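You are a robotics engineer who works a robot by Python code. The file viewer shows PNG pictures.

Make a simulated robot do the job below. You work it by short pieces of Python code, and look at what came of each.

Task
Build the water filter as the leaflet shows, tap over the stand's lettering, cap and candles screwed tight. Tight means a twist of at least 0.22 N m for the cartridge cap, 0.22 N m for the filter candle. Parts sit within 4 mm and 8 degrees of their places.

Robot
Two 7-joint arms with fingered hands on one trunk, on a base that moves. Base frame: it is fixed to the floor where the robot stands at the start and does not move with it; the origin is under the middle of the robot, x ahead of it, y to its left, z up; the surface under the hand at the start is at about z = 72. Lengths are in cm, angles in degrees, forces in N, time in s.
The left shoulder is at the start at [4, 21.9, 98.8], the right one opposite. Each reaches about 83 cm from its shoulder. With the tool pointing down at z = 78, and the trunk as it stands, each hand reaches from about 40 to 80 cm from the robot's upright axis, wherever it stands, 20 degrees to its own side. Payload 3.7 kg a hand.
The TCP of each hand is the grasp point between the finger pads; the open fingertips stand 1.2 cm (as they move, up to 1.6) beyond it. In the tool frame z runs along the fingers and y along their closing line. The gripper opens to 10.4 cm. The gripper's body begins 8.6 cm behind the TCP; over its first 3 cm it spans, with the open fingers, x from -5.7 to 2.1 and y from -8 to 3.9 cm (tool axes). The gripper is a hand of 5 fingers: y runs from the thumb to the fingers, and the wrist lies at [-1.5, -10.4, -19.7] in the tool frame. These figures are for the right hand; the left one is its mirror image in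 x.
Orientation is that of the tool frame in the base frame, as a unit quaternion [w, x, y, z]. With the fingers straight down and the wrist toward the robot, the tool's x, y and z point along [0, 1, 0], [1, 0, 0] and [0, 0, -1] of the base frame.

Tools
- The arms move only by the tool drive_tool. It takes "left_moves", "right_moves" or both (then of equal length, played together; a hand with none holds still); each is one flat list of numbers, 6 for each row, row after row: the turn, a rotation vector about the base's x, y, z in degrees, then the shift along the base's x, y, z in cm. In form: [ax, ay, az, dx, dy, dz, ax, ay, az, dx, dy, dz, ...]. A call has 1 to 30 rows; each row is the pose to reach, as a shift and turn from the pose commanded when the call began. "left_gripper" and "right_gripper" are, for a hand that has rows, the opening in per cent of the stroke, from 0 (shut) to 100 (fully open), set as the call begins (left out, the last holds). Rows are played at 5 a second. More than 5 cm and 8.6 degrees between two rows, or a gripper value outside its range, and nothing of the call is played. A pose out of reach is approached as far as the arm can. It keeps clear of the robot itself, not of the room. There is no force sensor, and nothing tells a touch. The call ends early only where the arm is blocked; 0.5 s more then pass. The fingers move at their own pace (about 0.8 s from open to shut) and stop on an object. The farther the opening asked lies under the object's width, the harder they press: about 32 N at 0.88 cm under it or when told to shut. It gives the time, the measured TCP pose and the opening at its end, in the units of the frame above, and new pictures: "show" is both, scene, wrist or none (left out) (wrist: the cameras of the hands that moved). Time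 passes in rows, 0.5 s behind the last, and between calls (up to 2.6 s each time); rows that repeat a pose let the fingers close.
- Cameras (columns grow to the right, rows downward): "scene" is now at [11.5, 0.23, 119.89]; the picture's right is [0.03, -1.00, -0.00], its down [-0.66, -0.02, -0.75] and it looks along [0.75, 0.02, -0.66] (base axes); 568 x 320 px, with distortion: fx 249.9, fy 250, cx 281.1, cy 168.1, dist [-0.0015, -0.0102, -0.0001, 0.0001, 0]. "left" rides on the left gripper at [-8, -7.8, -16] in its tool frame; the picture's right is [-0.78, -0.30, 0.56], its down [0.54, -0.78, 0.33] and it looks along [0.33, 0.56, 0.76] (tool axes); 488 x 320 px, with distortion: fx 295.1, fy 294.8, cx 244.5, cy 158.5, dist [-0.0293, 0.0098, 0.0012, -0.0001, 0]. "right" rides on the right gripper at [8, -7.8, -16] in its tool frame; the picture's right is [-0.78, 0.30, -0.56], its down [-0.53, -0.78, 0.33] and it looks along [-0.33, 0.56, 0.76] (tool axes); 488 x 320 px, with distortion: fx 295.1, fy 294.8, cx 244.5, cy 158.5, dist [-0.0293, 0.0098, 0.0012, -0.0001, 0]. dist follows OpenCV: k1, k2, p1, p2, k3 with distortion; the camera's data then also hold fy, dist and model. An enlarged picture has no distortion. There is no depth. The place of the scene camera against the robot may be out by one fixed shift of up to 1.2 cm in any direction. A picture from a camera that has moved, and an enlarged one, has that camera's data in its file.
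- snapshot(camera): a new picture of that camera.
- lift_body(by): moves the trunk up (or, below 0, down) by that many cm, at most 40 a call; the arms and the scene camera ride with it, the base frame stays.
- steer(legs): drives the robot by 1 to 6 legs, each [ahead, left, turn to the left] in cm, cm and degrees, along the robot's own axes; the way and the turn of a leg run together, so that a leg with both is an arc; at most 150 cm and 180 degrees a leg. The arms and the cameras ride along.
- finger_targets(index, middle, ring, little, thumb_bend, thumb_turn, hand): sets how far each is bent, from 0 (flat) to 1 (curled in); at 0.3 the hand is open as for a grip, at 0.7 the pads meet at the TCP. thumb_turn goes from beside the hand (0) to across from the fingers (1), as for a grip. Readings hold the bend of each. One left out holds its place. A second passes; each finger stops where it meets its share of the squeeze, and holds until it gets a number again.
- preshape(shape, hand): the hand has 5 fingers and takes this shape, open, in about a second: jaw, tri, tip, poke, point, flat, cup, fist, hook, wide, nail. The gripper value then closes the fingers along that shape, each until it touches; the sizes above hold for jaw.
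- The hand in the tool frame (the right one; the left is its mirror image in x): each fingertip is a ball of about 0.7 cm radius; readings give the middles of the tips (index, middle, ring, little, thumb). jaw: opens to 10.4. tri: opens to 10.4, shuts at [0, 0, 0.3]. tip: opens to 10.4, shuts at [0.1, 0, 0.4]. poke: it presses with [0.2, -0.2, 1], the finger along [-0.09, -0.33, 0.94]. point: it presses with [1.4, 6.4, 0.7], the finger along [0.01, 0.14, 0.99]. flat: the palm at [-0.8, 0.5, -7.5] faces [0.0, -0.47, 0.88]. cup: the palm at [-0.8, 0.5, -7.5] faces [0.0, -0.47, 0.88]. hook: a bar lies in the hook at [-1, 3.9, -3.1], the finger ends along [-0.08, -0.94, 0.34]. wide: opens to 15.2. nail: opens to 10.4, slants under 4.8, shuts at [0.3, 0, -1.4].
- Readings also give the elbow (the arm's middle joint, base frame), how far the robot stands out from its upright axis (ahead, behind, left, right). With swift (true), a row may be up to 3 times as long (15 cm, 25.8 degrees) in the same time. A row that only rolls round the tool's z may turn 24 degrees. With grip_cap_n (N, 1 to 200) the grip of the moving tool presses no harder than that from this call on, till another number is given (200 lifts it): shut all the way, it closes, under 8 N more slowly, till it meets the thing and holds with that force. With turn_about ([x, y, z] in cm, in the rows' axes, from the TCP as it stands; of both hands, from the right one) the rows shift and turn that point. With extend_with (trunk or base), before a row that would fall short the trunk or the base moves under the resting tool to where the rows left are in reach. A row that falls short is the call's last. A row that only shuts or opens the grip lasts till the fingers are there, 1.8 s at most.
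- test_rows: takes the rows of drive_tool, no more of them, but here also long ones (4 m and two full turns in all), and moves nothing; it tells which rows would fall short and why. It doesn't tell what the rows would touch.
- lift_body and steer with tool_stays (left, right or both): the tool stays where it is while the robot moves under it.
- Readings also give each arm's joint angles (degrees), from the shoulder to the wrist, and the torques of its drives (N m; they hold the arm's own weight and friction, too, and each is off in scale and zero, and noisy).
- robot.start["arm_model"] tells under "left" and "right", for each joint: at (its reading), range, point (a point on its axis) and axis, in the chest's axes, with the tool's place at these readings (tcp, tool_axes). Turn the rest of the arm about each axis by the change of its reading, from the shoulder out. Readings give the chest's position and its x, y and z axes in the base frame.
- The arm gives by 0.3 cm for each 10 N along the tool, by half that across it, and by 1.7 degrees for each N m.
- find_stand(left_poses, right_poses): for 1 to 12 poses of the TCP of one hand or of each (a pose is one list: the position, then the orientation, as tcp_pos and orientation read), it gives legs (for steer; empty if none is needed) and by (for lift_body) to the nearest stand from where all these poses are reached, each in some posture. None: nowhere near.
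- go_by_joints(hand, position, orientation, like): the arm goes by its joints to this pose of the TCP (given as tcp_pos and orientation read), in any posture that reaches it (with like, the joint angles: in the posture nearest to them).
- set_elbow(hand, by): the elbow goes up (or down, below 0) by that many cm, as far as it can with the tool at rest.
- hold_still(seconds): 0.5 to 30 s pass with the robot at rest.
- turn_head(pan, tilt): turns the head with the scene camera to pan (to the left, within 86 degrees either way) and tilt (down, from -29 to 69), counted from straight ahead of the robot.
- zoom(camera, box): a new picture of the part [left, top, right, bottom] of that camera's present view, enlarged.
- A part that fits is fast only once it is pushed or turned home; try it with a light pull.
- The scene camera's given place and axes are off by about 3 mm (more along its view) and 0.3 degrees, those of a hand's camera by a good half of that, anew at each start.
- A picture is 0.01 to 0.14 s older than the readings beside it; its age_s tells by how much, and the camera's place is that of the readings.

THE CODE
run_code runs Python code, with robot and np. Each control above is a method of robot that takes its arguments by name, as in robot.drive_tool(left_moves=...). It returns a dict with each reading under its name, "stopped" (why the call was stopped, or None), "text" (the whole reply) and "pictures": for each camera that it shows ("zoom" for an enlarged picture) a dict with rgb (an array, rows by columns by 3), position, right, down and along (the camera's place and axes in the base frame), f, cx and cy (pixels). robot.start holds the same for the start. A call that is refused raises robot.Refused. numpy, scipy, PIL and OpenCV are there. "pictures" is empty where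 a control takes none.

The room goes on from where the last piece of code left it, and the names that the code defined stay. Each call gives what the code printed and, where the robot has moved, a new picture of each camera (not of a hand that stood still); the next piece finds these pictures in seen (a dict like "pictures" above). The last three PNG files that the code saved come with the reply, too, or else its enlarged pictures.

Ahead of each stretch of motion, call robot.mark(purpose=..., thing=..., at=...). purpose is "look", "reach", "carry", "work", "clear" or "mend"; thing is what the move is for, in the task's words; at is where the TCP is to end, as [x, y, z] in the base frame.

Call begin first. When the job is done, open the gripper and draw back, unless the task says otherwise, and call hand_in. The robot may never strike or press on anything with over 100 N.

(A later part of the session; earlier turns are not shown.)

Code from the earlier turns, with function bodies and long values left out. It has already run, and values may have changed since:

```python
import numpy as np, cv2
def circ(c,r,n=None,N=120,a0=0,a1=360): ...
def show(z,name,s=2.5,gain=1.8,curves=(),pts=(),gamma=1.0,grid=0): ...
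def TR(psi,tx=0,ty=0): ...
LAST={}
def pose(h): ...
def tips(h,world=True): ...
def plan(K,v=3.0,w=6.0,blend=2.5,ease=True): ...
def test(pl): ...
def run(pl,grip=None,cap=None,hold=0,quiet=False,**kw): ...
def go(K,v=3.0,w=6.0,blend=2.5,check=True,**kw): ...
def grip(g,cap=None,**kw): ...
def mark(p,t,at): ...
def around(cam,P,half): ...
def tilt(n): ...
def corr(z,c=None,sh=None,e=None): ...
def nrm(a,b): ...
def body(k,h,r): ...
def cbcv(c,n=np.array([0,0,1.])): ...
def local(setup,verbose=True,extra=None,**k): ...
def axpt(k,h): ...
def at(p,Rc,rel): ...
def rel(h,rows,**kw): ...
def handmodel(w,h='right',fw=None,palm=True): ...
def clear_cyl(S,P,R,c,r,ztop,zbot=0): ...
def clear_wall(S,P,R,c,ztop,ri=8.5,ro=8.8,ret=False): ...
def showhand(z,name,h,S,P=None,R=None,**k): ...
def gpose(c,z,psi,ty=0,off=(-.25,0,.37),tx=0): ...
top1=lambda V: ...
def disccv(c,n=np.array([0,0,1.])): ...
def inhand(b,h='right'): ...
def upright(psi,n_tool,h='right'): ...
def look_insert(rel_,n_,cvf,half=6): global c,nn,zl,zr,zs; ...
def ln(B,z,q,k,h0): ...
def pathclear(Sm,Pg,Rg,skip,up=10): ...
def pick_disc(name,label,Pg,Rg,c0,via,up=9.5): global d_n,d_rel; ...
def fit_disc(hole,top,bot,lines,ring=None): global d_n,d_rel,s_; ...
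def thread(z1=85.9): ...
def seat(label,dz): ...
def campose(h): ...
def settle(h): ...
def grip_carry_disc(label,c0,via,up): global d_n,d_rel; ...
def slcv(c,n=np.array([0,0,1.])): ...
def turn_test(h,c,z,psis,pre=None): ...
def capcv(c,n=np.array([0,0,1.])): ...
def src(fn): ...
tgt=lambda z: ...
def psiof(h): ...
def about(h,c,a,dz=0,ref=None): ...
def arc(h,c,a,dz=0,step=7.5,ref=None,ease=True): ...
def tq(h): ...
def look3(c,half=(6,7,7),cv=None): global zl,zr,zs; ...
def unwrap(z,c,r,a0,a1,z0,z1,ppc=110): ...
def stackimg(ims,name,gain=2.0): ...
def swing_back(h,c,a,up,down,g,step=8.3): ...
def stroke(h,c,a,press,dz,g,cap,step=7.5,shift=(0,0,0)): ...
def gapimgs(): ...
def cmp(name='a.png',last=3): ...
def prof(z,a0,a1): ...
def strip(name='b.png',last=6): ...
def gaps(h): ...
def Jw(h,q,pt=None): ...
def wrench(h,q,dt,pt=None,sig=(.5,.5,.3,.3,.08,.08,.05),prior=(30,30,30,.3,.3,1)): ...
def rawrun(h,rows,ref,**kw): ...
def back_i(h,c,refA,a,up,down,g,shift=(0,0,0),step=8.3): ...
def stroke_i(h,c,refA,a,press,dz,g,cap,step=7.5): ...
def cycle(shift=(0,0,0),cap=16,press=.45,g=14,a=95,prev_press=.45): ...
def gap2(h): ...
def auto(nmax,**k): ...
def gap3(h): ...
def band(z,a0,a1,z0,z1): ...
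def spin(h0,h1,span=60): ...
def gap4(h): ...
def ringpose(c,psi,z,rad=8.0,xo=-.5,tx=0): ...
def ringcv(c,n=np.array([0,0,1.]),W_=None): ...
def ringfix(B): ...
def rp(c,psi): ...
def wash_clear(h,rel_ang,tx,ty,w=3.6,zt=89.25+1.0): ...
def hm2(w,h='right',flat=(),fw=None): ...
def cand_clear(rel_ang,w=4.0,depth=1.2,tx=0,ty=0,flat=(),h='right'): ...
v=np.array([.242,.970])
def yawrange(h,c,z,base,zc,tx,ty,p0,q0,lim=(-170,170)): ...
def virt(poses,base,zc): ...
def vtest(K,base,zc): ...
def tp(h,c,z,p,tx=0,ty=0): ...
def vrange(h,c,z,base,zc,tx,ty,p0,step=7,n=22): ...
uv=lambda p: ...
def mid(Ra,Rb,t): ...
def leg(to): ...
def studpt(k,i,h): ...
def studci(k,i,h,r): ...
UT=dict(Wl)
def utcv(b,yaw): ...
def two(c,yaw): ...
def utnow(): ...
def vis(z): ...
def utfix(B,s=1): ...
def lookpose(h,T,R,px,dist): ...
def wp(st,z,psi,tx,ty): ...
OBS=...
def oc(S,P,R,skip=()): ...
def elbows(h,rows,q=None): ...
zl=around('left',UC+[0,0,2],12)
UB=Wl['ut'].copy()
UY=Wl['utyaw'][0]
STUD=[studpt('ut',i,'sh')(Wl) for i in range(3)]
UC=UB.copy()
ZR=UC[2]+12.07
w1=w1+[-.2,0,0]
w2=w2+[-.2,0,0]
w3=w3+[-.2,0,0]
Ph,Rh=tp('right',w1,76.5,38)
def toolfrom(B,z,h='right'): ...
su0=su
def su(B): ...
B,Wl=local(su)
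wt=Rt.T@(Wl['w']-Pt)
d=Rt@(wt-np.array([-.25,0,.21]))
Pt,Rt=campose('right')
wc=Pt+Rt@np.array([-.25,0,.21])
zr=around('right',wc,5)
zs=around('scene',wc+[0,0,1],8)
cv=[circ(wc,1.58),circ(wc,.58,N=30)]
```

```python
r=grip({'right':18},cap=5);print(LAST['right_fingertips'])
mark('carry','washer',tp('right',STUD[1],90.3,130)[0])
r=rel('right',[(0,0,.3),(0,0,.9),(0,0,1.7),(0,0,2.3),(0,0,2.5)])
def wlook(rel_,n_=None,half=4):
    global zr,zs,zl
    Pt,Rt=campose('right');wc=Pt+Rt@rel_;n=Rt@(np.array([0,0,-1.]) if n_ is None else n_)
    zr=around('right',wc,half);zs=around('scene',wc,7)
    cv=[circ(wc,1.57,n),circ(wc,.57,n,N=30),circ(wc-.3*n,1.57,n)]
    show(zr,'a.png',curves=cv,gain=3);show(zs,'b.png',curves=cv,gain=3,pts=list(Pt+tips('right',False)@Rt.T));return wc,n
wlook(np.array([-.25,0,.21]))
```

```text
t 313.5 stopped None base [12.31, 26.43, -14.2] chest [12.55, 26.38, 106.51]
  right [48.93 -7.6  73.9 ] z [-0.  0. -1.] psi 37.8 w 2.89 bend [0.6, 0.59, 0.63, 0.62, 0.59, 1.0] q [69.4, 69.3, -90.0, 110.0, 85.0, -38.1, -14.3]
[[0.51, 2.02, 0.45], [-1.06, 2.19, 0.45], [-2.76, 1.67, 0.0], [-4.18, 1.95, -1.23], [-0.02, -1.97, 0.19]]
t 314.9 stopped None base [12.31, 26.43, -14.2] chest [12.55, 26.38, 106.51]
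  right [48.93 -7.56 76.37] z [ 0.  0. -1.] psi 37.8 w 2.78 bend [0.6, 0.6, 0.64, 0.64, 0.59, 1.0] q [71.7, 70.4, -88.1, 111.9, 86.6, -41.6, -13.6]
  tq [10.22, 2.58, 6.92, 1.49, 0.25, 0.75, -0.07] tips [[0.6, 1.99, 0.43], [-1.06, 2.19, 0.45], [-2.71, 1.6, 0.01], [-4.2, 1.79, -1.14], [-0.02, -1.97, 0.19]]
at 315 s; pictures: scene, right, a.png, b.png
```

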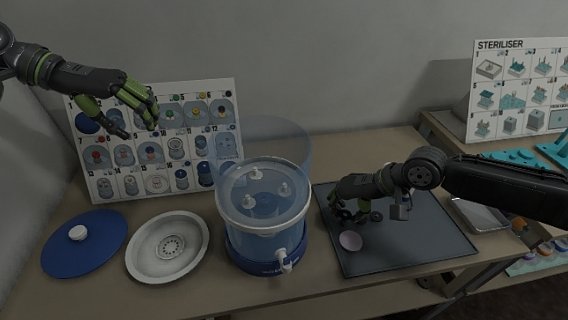

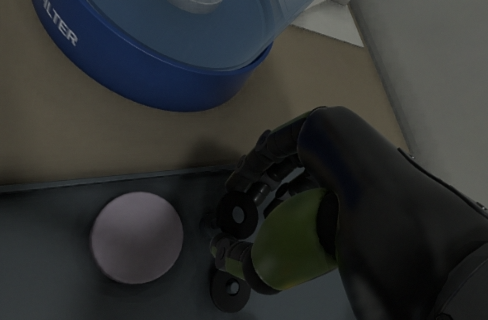

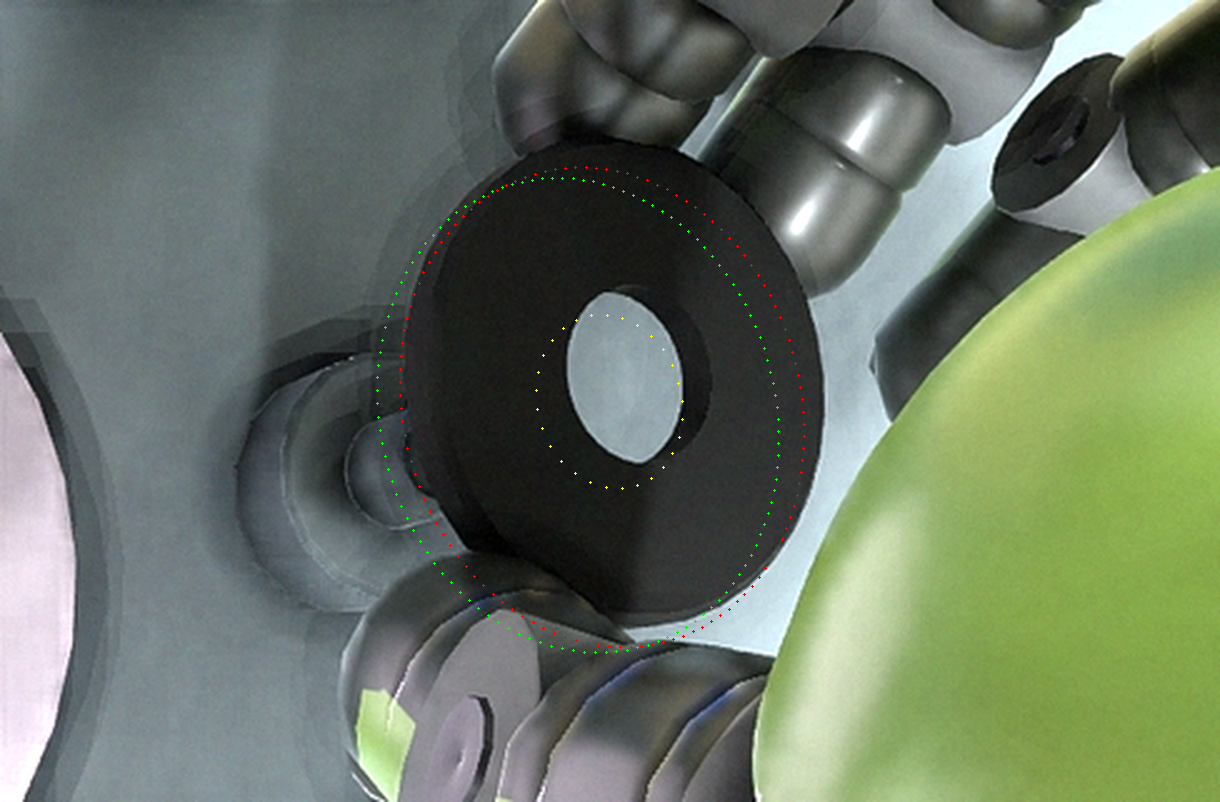

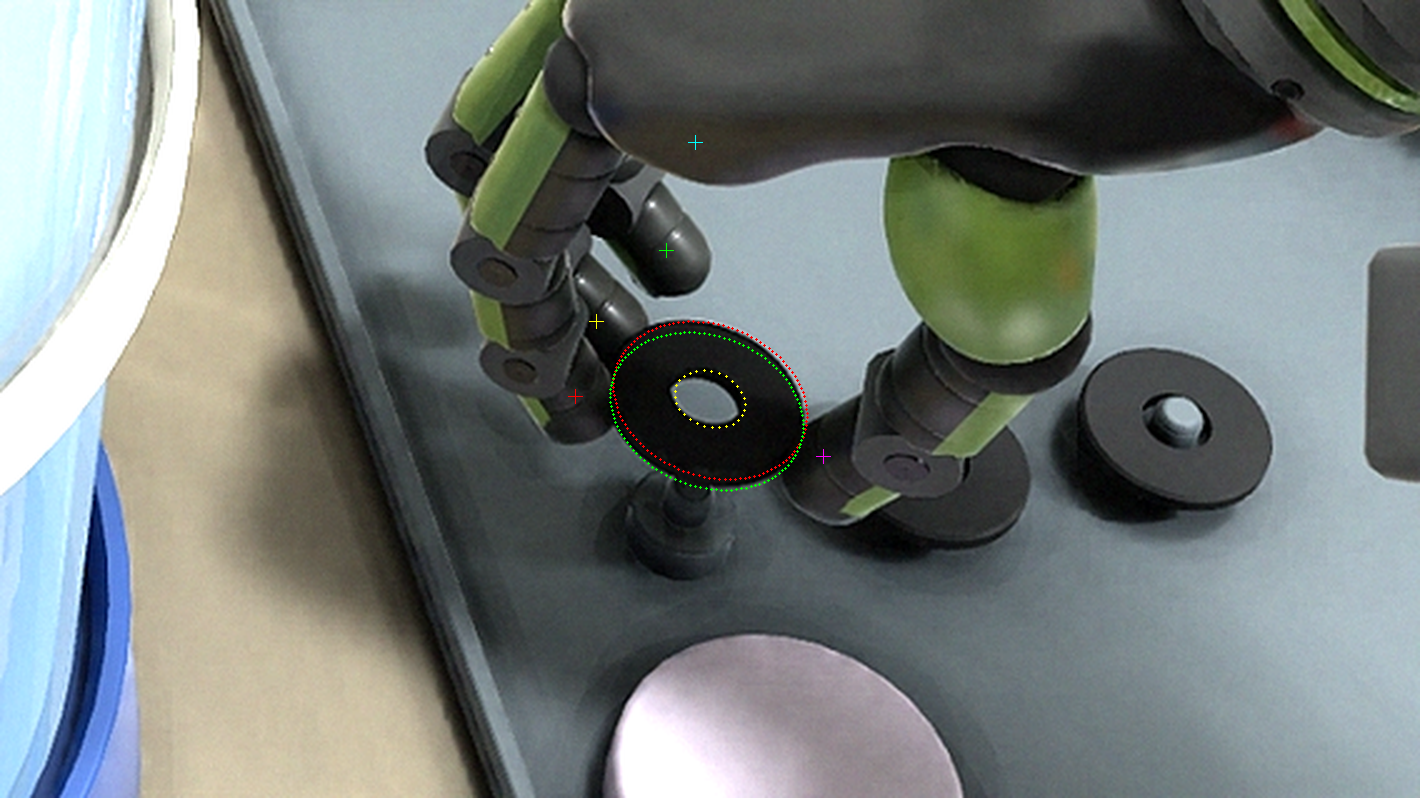

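```python
def wfix(B): B.var('wr',1.575,.01);B.var('hr',.575,.01);B.var('wt',-.3,.03)
Pt,Rt=campose('right')
def su(B):
    B.var('w',[*(Pt+Rt@np.array([-.35,.15,.21])),0,0],[1,1,.15,8,8]);wfix(B)
    B.ci(zr,[(610,141),(690,157),(755,210),(805,295),(825,390),(815,490),(780,560)],body('w',0,'wr'),name='r top')
    B.ci(zr,[(480,183),(432,250),(406,340),(412,440),(445,520),(650,624),(710,610)],body('w','wt','wr'),name='r low')
    B.ci(zr,[(567,360),(578,312),(612,292),(575,410),(602,448),(640,464),(711,385),(690,315),(690,440)],body('w',0,'hr'),name='rh')
    B.ci(zr,[(650,307),(675,350),(683,395),(670,445)],body('w','wt','hr'),name='rh low')
    B.ci(zs,[(625,345),(680,321),(740,333),(790,375),(805,410)],body('w',0,'wr'),name='s')
    B.ci(zs,[(625,440),(670,478),(730,489),(780,470)],body('w','wt','wr'),name='s low')
B,Wl=local(su);Pt,Rt=toolfrom(B,zr);bw=Wl['w'];w_rel=Rt.T@(bw[:3]-Pt);w_n=Rt.T@nrm(*bw[3:]);print(w_rel,w_n)
n=nrm(*bw[3:]);show(B.view(zr),'a.png',curves=[circ(bw[:3],1.575,n),circ(bw[:3],.575,n,N=30),circ(bw[:3]-.3*n,1.575,n),circ(bw[:3]-.3*n,.575,n,N=30)],gain=3)
def best_ins(i,w_rel,w_n,psis,maxtilt=7):
    st=STUD[i];res=[];S=handmodel(3.9)
    for p in psis:
        for tx in range(-4,15,2):
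            for ty in range(-4,15,2):
                R=TR(p,tx,ty);tl=np.degrees(np.arccos((R@w_n)[2]))
                if tl>maxtilt:continue
                P=np.array([st[0],st[1],UC[2]+1.45])-R@w_rel
                cl=min(clear_wall(S,P+[0,0,dz],R,UC,ZR) for dz in(0,1.5,3,5,7,9))
                co=min(clear_cyl(S,P,R,STUD[j],.5,STUD[j][2]) for j in range(3) if j!=i)
                res.append((round(cl,2),round(co,2),p,tx,ty,round(tl,1)))
    return sorted(res,reverse=True)[:6]
print(best_ins(1,w_rel,w_n,range(115,156,5)))
```

```text
cost 26.1 n 56
  w [49.21 -7.56 76.3   0.59 -2.19] +- [0.07 0.05 0.08 0.51 0.54]
  wr [1.58] +- [0.01]
  hr [0.58] +- [0.01]
  wt [-0.3] +- [0.01]
  worst [('right', 'r low', 1.2), ('right', 'rh low', 1.2), ('right', 'rh', 0.9), ('right', 'r top', 0.8), ('scene', 's low', 0.4)]
[-0.26  0.15 -0.02] [-0.04 -0.01 -1.  ]
[(1.32, 0.85, 140, 6, 2, np.float64(6.6)), (1.2, 1.09, 145, 4, 2, np.float64(5.2)), (1.2, 0.98, 140, 6, 0, np.float64(5.6)), (1.16, 0.95, 145, 4, 4, np.float64(6.8)), (1.16, 0.95, 140, 4, 2, np.float64(5.2)), (1.14, 1.01, 145, 6, 2, np.float64(6.6))]
at 315 s; pictures: a.png
```

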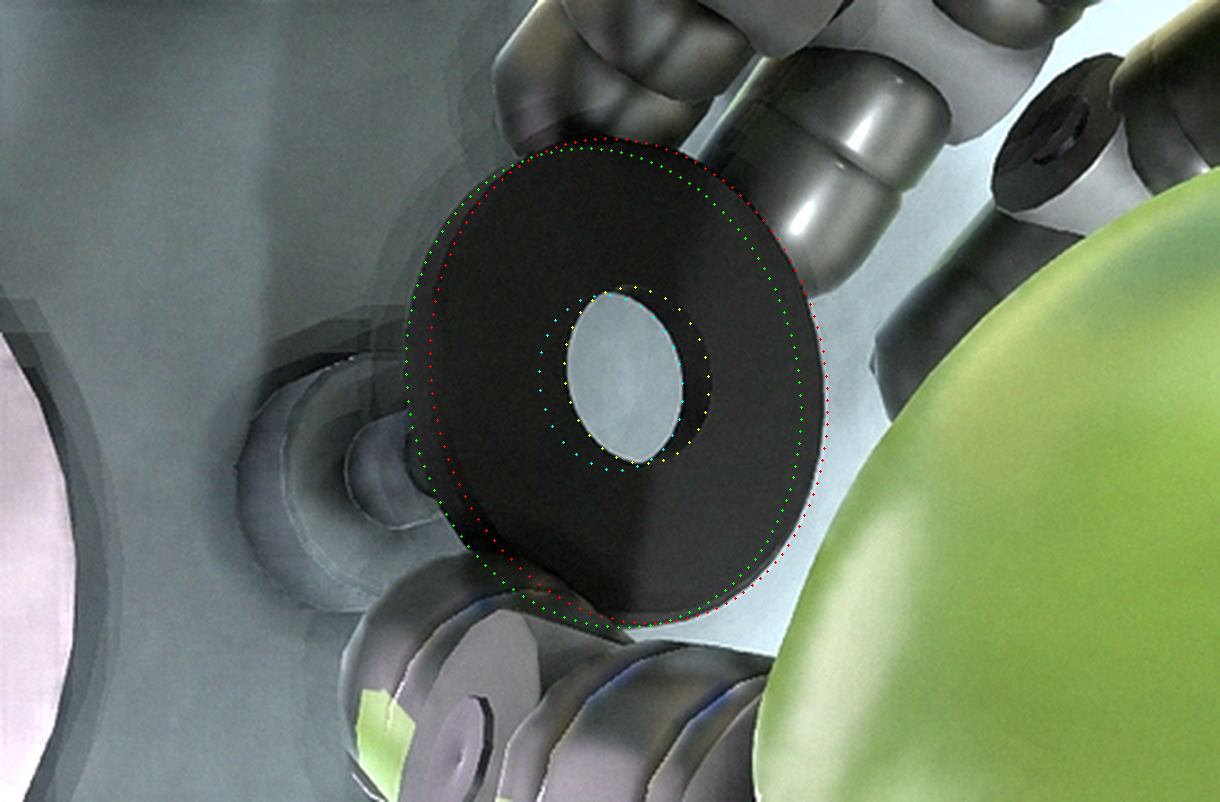

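```python
def pathinfo(pl,w=3.0,skip=()):
    S=handmodel(w);Sl=handmodel(4.4,'left');Pl,Rl=pose('left');Xl=Pl+Sl[:,:3]@Rl.T;o=[]
    for p,q in pl['right']:
        X=p+S[:,:3]@q.T;dd=(np.linalg.norm(X[:,None]-Xl[None],axis=2)-S[:,3][:,None]-Sl[:,3][None]).min()
        o.append((clear_wall(S,p,q,UC,ZR,8.5,8.8),oc(S,p,q,('tanks',)+tuple(skip))[0],dd))
    o=np.array(o);E=elbows('right',pl['right'])
    print('rows',len(o),'wall',np.round(np.minimum(o[:,0],9),1).tolist(),'others %.1f left hand %.1f'%(o[:,1].min(),o[:,2].min()),'elbow v min %.0f z min %.0f'%((E[:,:2]@v).min(),E[:,2].min()),test(pl)[:24])
del OBS['w1']
Ri=TR(140,5,2);P,R=pose('right');st=STUD[1]
K=[(P+[0,-.5,12],TR(62)),(np.array([49.5,-6,103.]),TR(112,3,1)),at(st+[0,0,13.3],Ri,w_rel),at(st+[0,0,8],Ri,w_rel),at(st+[0,0,1.25],Ri,w_rel)]
pl=plan({'right':K},v=[3,3.2,2.8,2,1.6],w=7,blend=2.5);pathinfo(pl,3.0)
```

```text
rows 26 wall [6.8, 6.8, 6.8, 6.8, 6.5, 6.1, 5.5, 5.0, 4.6, 4.4, 4.5, 4.4, 3.9, 2.4, 1.7, 1.9, 2.5, 2.7, 2.4, 2.0, 1.7, 1.6, 1.3, 1.3, 1.3, 1.3] others 2.4 left hand 18.3 elbow v min -22 z min 103 every row is in reach
ri
at 315 s; pictures: scene
```

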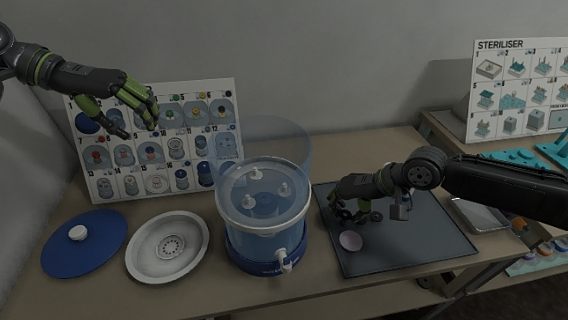

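```python
K=[(P+[0,-.5,12],TR(62)),(np.array([49.5,-6,104.]),TR(112,3,1)),at(st+[0,0,14.3],Ri,w_rel),at(st+[0,0,8],Ri,w_rel),at(st+[0,0,3.5],Ri,w_rel)]
pl=plan({'right':K},v=[3,3.2,2.8,2,1.6],w=7,blend=2.5)
r=run(pl);print(tq('right'),LAST['right_elbow'],LAST['right_fingertips'])
Pt,Rt=campose('right');S=handmodel(2.9);print(Pt+Rt@w_rel)
zs=around('scene',UC+[0,0,9],19);zl=around('left',UC+[0,0,9],17);zr=around('right',Pt+Rt@w_rel,9)
cv=[circ(UC+[0,0,12.07],8.5)]
showhand(zs,'b.png','right',S,Pt,Rt,curves=cv,pts=STUD);showhand(zl,'c.png','right',S,Pt,Rt,curves=cv,pts=STUD);show(zr,'a.png',curves=[circ(Pt+Rt@w_rel,1.575,Rt@w_n)],pts=STUD)
```

```text
t 320.8 stopped None base [12.31, 26.43, -14.2] chest [12.7, 26.47, 106.4]
  right [52.05  7.8  94.86] z [ 0.05 -0.08 -1.  ] psi 140.2 w 2.73 bend [0.61, 0.6, 0.64, 0.64, 0.6, 1.0] q [97.0, 24.4, -83.8, 79.2, 126.9, -104.4, -90.9]
[15.65, -0.83, 6.37, -0.58, 0.65, -0.07, -0.07] [36.71, -13.81, 110.31] [[0.55, 1.98, 0.4], [-1.06, 2.19, 0.45], [-2.71, 1.6, 0.01], [-4.2, 1.79, -1.14], [0.07, -1.97, 0.32]]
[51.95  8.   94.99]
at 321 s; pictures: scene, right, b.png, c.png, a.png
```

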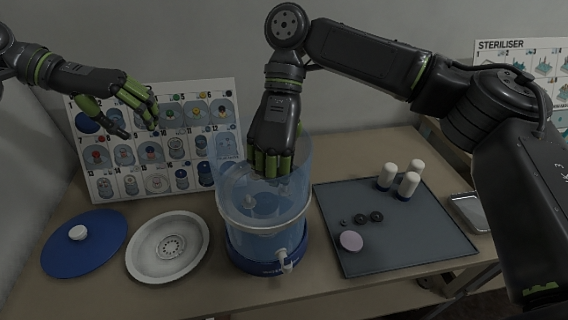

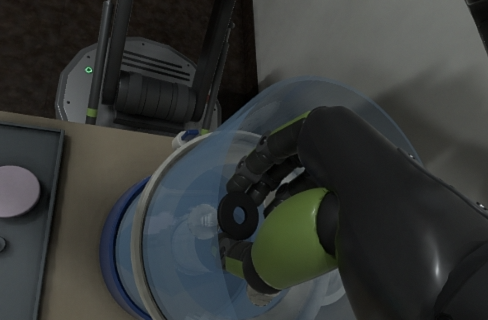

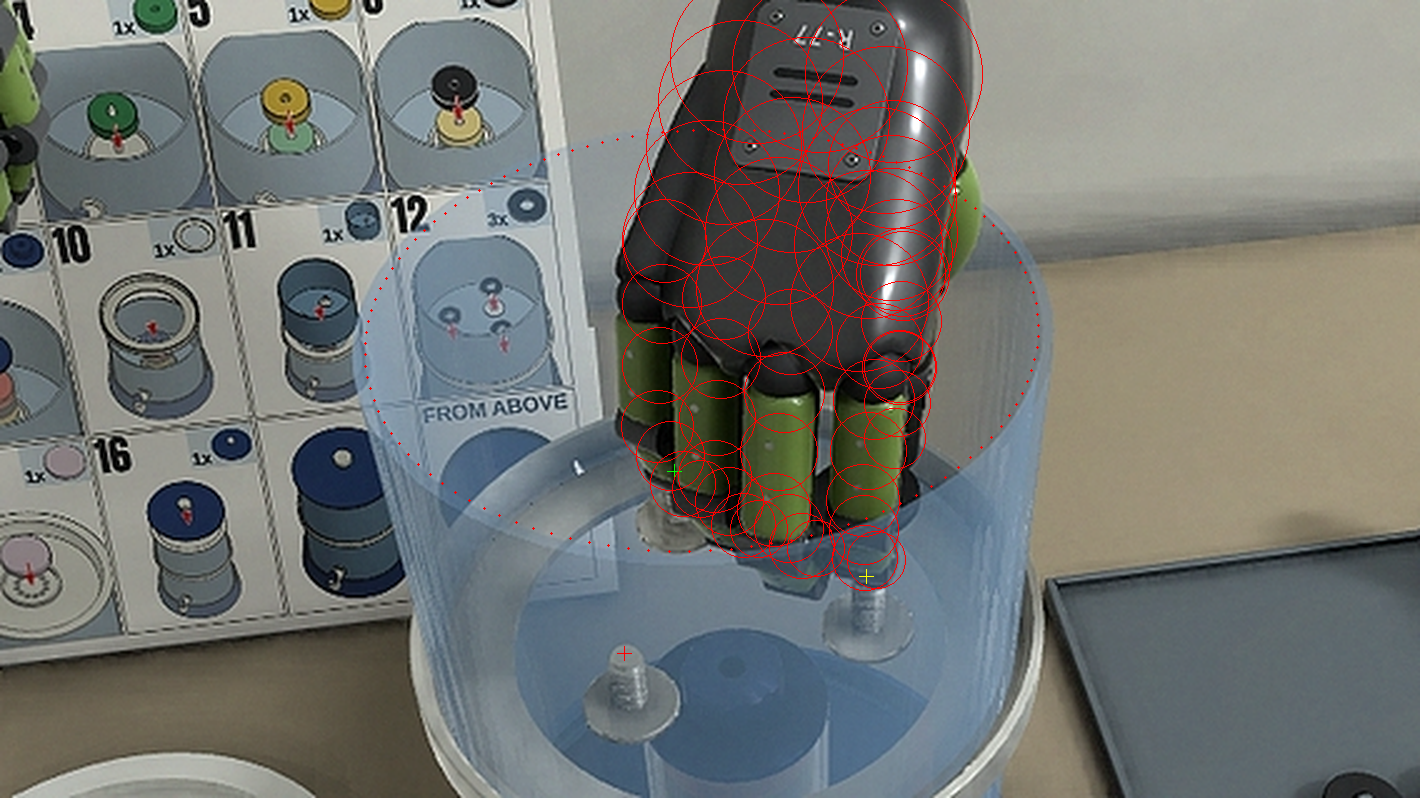

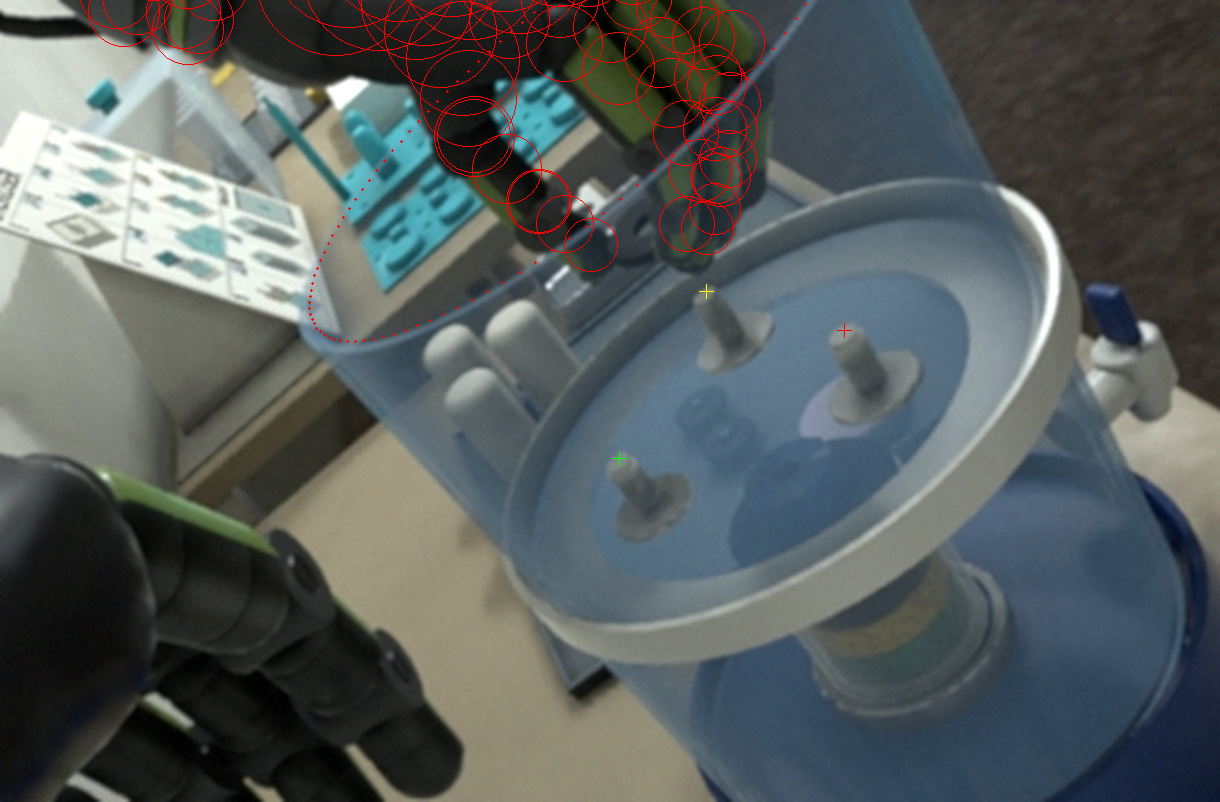

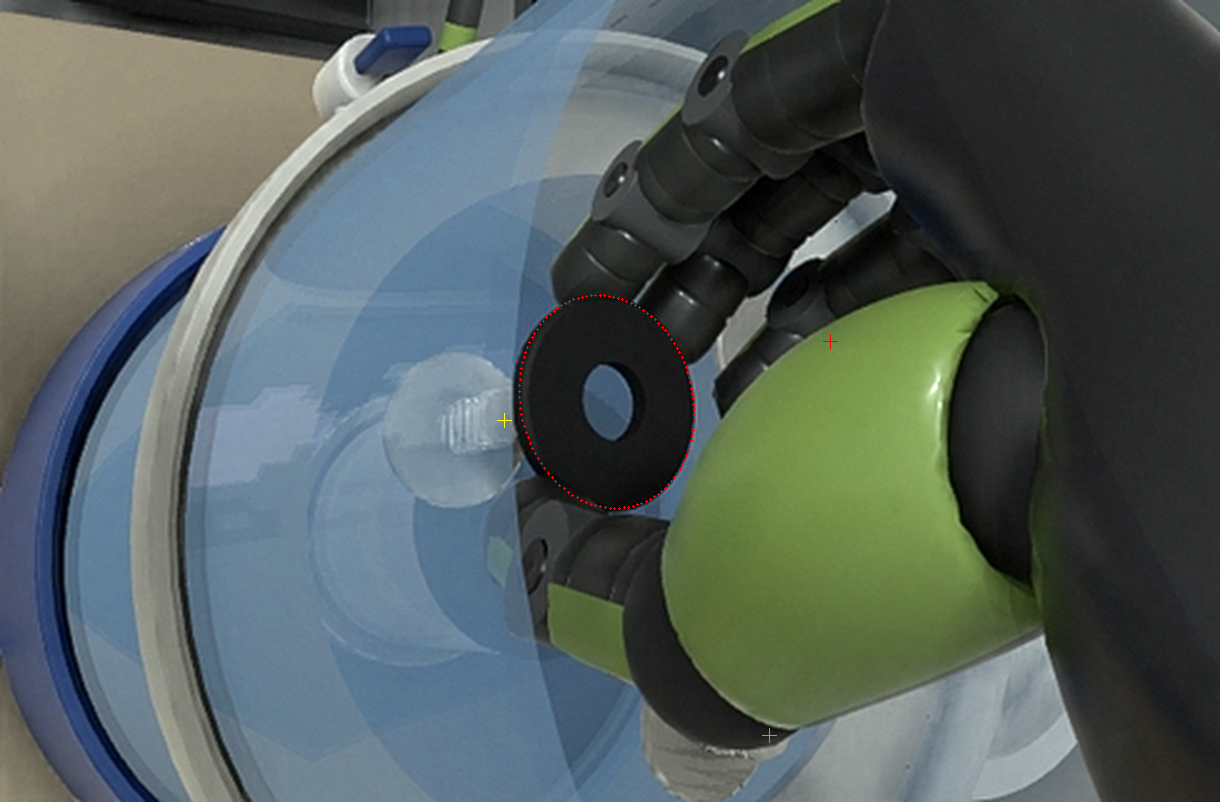

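```python
d=st+[0,0,1.0]-(Pt+Rt@w_rel);print(d)
r=rel('right',[d*[.6,.6,.2],d*[1,1,.55],d*[1,1,.85],d])
def wlook2(i):
    global zr,zs,zl,Pt,Rt
    Pt,Rt=campose('right');wc=Pt+Rt@w_rel;n=Rt@w_n;print('washer',wc,'stud',STUD[i])
    m=STUD[i];zr=around('right',m,4.5);zs=around('scene',m,7);zl=around('left',m,6)
    cv=[circ(wc,1.575,n,N=60),circ(wc,.575,n,N=20),circ(m-[0,0,2.0],1.39,N=40)]
    for z,nm in((zr,'a'),(zs,'b'),(zl,'c')): show(z,nm+'.png',curves=cv,pts=[m],gain=2.2)
wlook2(1)
```

```text
[-0.1  -0.08 -2.55]
t 322.1 stopped None base [12.31, 26.43, -14.2] chest [12.68, 26.44, 106.72]
  right [51.82  7.68 92.23] z [ 0.05 -0.08 -1.  ] psi 140.2 w 2.72 bend [0.61, 0.6, 0.64, 0.64, 0.6, 1.0] q [94.6, 25.4, -85.4, 81.2, 125.1, -101.6, -92.0]
  tq [15.7, 0.14, 6.59, -0.13, 0.73, -0.1, 0.0] tips [[0.55, 1.98, 0.4], [-1.06, 2.19, 0.45], [-2.71, 1.6, 0.01], [-4.2, 1.79, -1.14], [0.07, -1.97, 0.32]]
washer [51.89  8.09 92.37] stud [51.86  7.92 91.44]
at 322 s; pictures: scene, right, a.png, b.png, c.png
```

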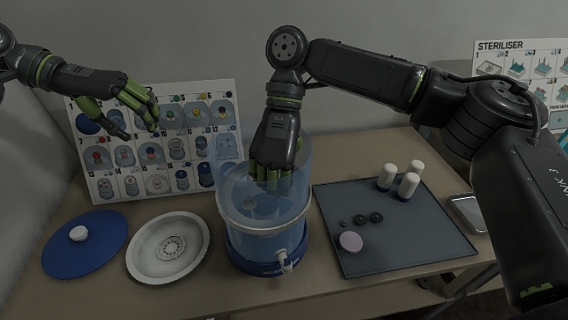

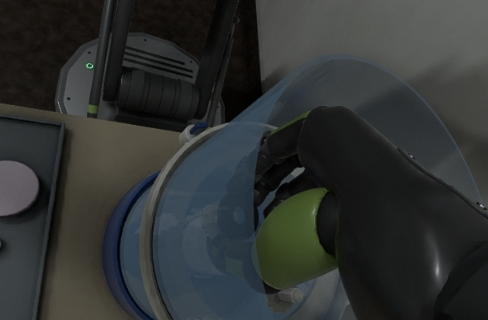

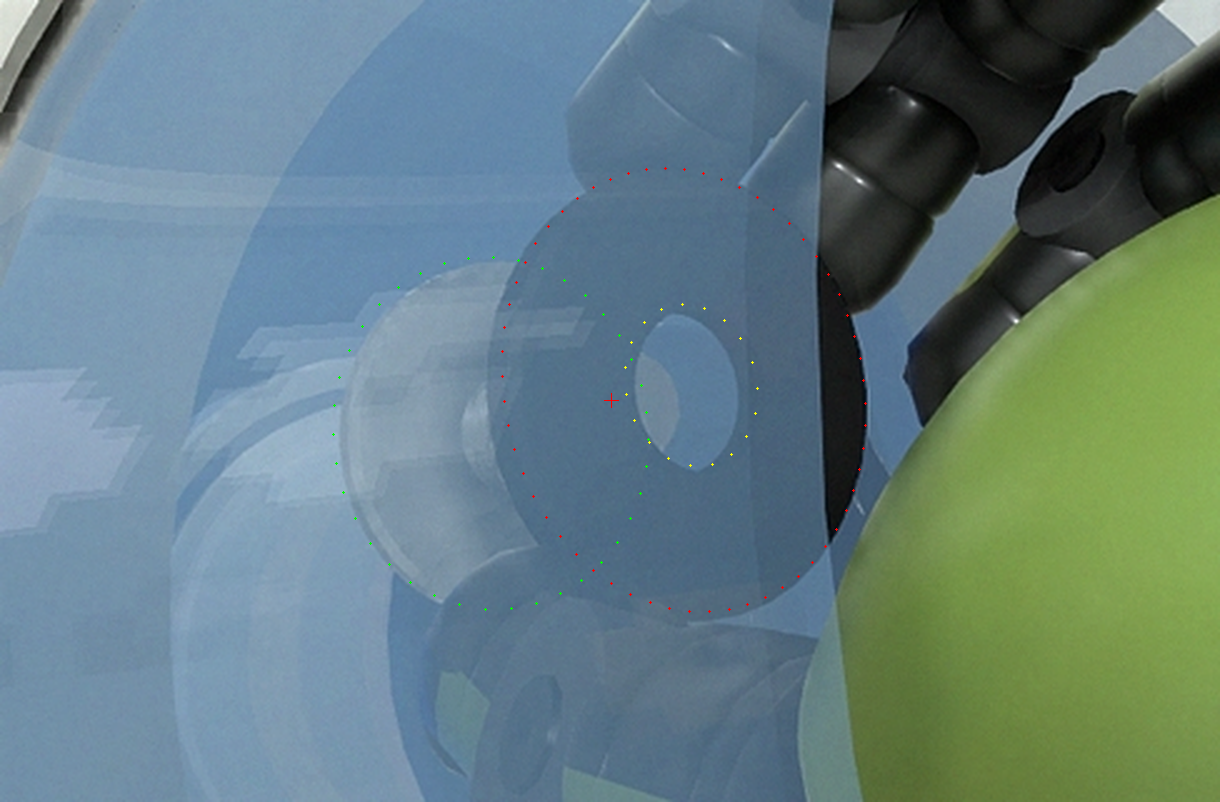

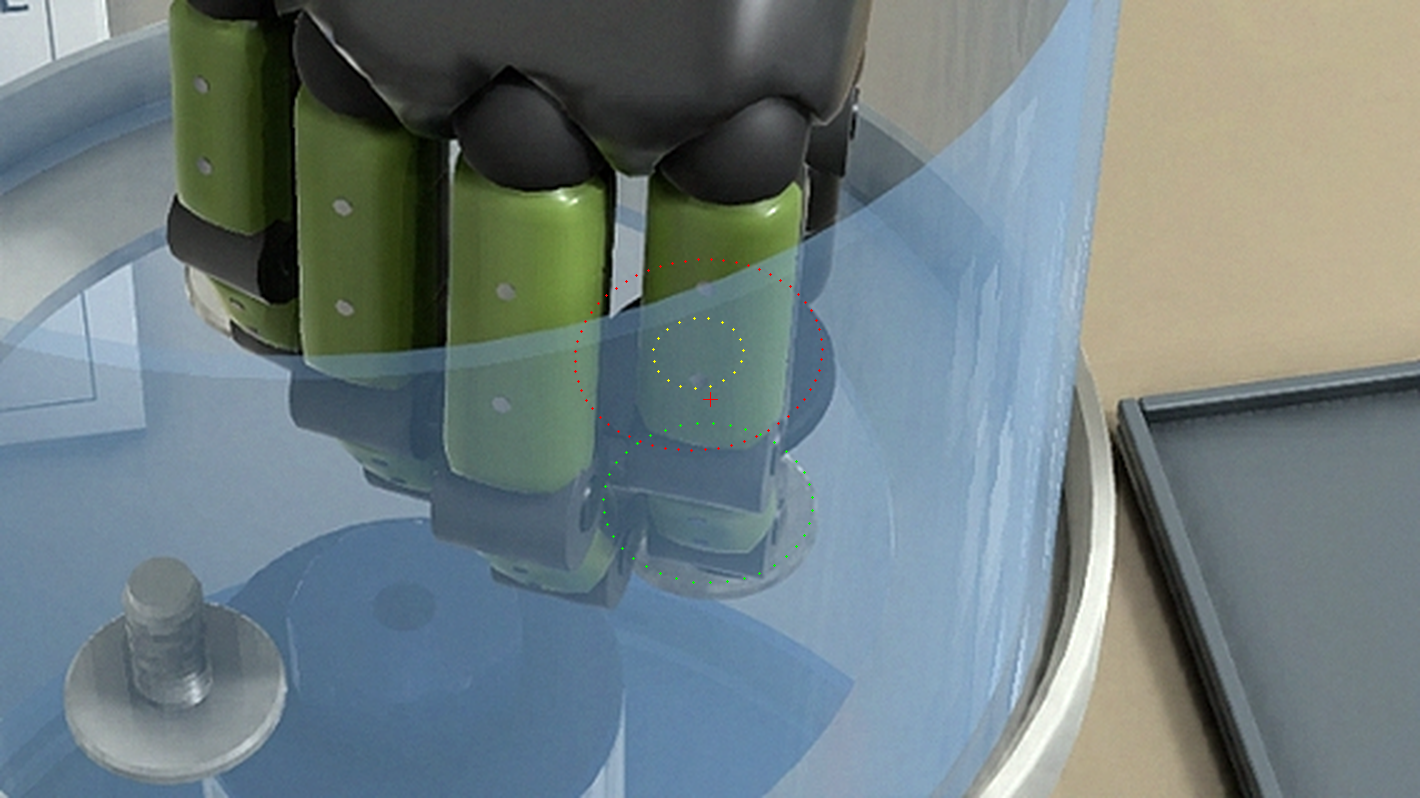

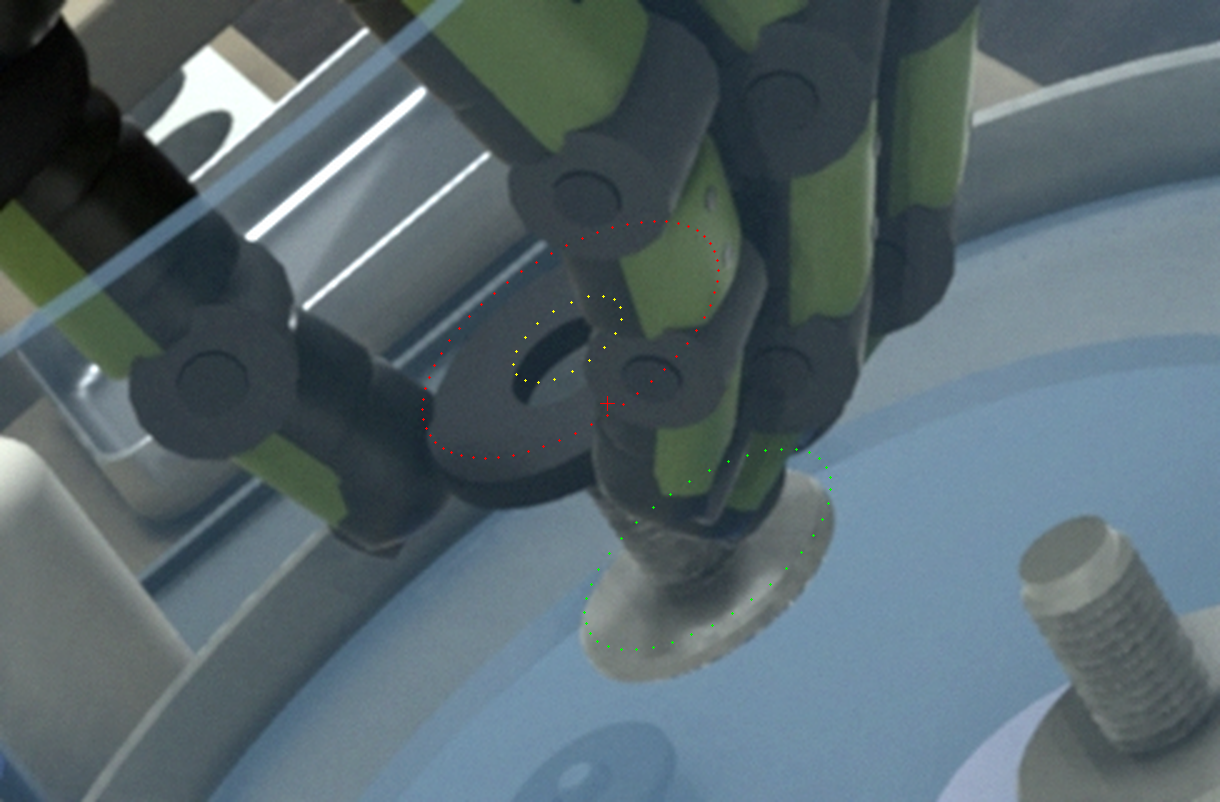

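```python
ES=(.12,.12,.12,.1,.1,.1)
def utvars(B):
    B.var('ut',UC,.15);B.var('utyaw',UY,.5)
    for k in('sr','sh','fh','fr'):B.var(k,UT[k],.01)
    B.var('fl',.35,.05);B.var('tr',.42,.05)
def wstart(B):
    B.var('w',[*(Pt+Rt@w_rel),*tilt(Rt@w_n)],[.4,.4,.25,1.5,1.5]);wfix(B);utvars(B)
def wres(B,Wl,i):
    bw=Wl['w'];s_=studpt('ut',i,'sh')(Wl);wb=bw[:3]+nrm(*bw[3:])*-.2;print('stud - washer',s_-wb);return s_-wb
def su(B):
    wstart(B)
    B.ci(zr,[(867,400),(855,330),(825,268),(760,198),(680,170),(610,182),(850,505)],body('w',0,'wr'),name='r top')
    B.ci(zr,[(488,370),(495,310),(520,250),(560,205),(500,470),(530,540),(700,621),(770,598)],body('w','wt','wr'),name='r low')
    B.ci(zr,[(636,380),(650,333),(675,314),(650,440),(695,470)],body('w',0,'hr'),name='rh')
    B.ci(zr,[(738,400),(725,350),(730,440)],body('w','wt','hr'),name='rh low')
    B.ci(zr,[(340,430),(355,355),(400,298),(470,264),(352,512),(390,570),(440,600)],studci('ut',1,'fl','fr'),name='r fl')
    B.ci(zr,[(679,405),(668,370),(645,352),(668,445)],studci('ut',1,'sh','tr'),name='r tip',sig=1.5)
    B.ci(zl,[(513,385),(530,350),(560,325),(585,320),(527,404),(570,385)],body('w',0,'hr'),name='lh')
    B.ci(zl,[(428,425),(445,370),(490,300),(540,258),(450,468),(500,481),(570,460)],body('w',0,'wr'),name='l top')
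    B.ci(zl,[(470,503),(520,507),(580,490)],body('w','wt','wr'),name='l low')
    B.ci(zl,[(610,674),(650,682),(720,657),(790,597),(832,532)],studci('ut',1,'fl','fr'),name='l fl')
    B.ci(zl,[(581,620),(595,580),(800,472)],studci('ut',1,'fh','fr'),name='l fh')
    B.pt(zl,(1066,549),studpt('ut',0,'sh'));B.pt(zs,(162,585),studpt('ut',0,'sh'))
    B.ci(zs,[(834,370),(825,325),(810,305),(625,305)],body('w',0,'wr'),name='s top')
    B.ci(zs,[(815,425),(790,450)],body('w','wt','wr'),name='s low')
    B.ci(zs,[(815,520),(800,562),(750,593),(700,598),(650,579)],studci('ut',1,'fl','fr'),name='s fl')
B,Wl=local(su,esig=ES);d=wres(B,Wl,1)
bw=Wl['w'];n=nrm(*bw[3:]);m=studpt('ut',1,'sh')(Wl)
cv=[circ(bw[:3],1.575,n,N=60),circ(bw[:3],.575,n,N=20),circ(m-[0,0,2.0],1.39,N=40),circ(m,.42,N=20)]
for z,nm in((zr,'a'),(zl,'c')): show(B.view(z),nm+'.png',curves=cv,pts=[m],gain=2.2)
```

```text
cost 79.3 n 109
  w [51.91  8.01 92.34  1.07  7.64] +- [0.07 0.08 0.07 0.43 0.38]
  wr [1.58] +- [0.01]
  hr [0.57] +- [0.01]
  wt [-0.31] +- [0.01]
  ut [54.08 11.63 88.95] +- [0.07 0.07 0.08]
  utyaw [119.68] +- [0.13]
  sr [4.31] +- [0.01]
  sh [2.56] +- [0.01]
  fh [0.55] +- [0.01]
  fr [1.38] +- [0.01]
  fl [0.35] +- [0.02]
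  tr [0.41] +- [0.02]
  worst [('left', 'l top', 2.7), ('left', 'lh', 1.5), ('right', 'rh low', 1.4), ('right', 'r low', 1.2), ('left', 'l low', 1.1)]
stud - washer [ 0.   -0.08 -0.64]
at 322 s; pictures: a.png, c.png
```

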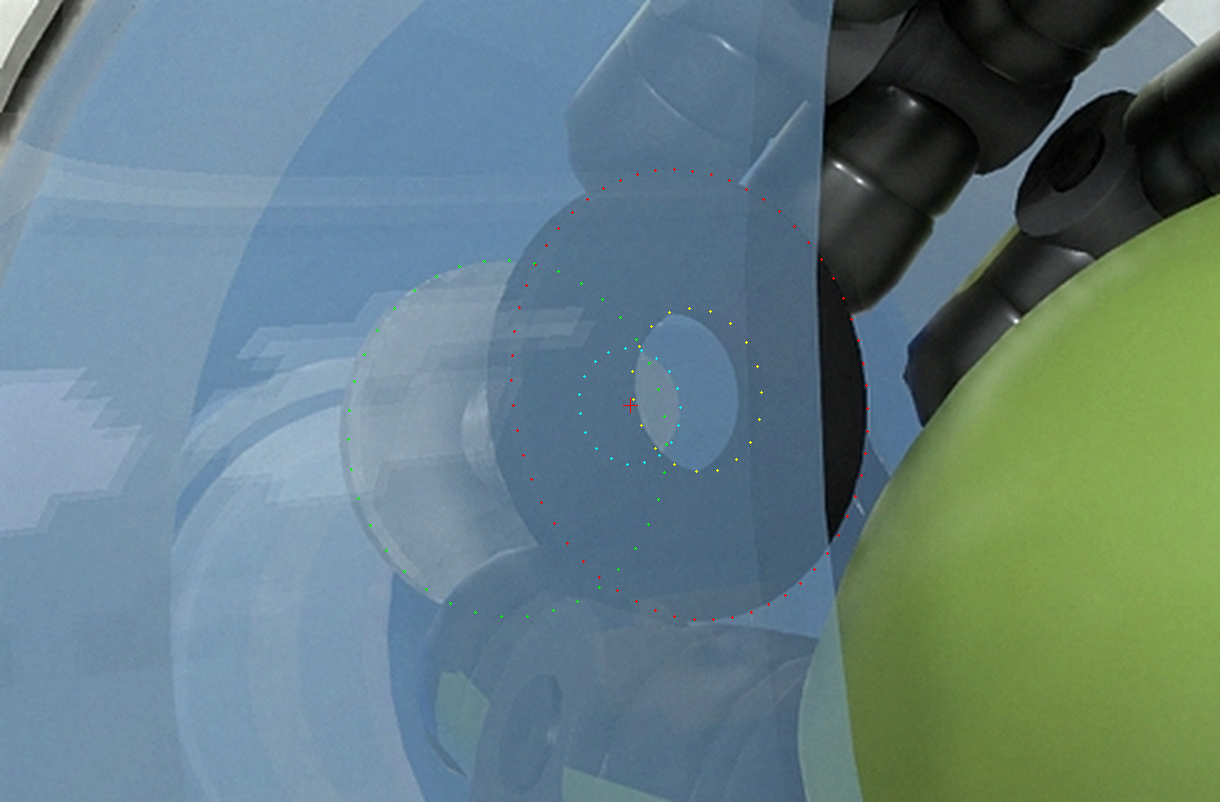

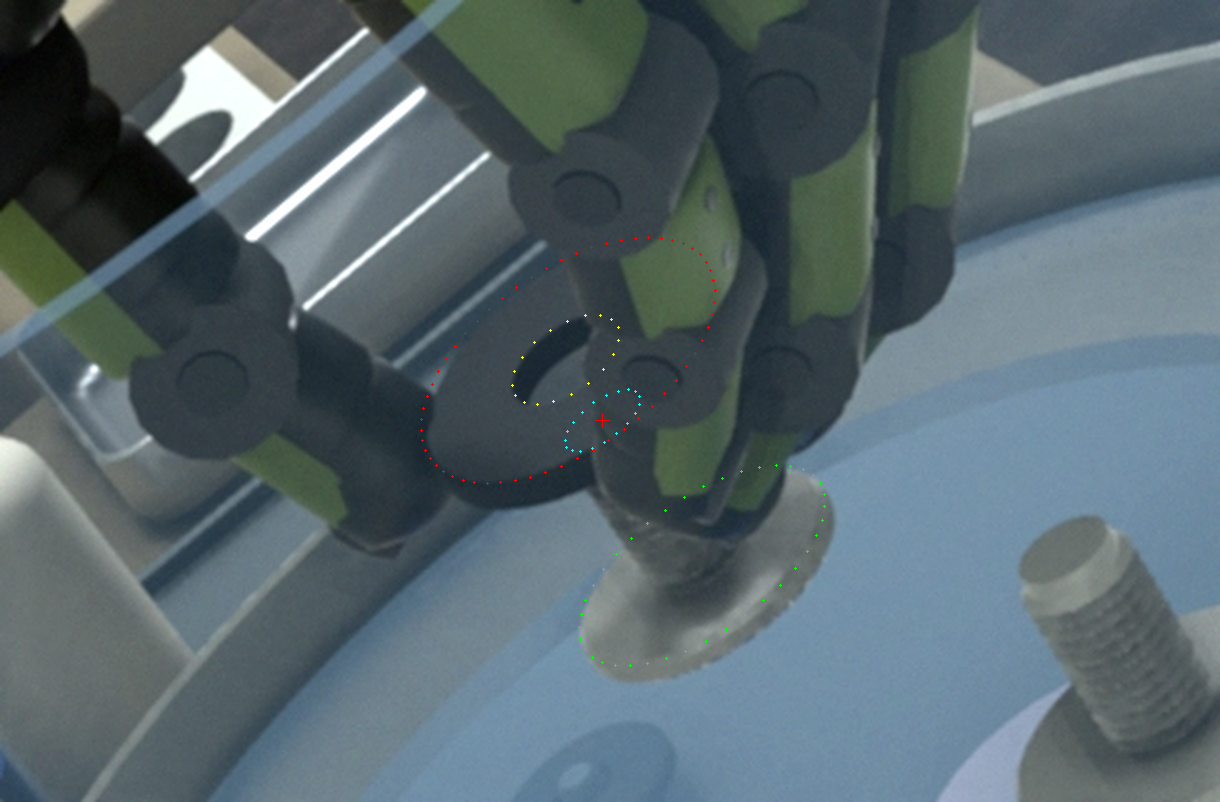

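```python
r=rel('right',[(0,-.07,-.25),(0,-.08,-.6),(0,-.08,-.95),(0,-.08,-1.25),(0,-.08,-1.42)])
wlook2(1)
```

```text
t 323.5 stopped None base [12.31, 26.43, -14.2] chest [12.68, 26.44, 106.71]
  right [51.95  7.6  90.8 ] z [ 0.05 -0.08 -1.  ] psi 140.2 w 2.72 bend [0.61, 0.6, 0.64, 0.64, 0.6, 1.0] q [93.1, 25.6, -85.7, 81.5, 123.8, -100.7, -92.7]
  tq [15.63, 0.15, 6.58, 0.24, 0.68, -0.04, 0.02] tips [[0.55, 1.98, 0.4], [-1.06, 2.19, 0.45], [-2.71, 1.6, 0.01], [-4.2, 1.79, -1.14], [0.07, -1.97, 0.32]]
washer [51.84  7.71 90.95] stud [51.86  7.92 91.44]
at 323 s; pictures: scene, right, a.png, b.png, c.png
```

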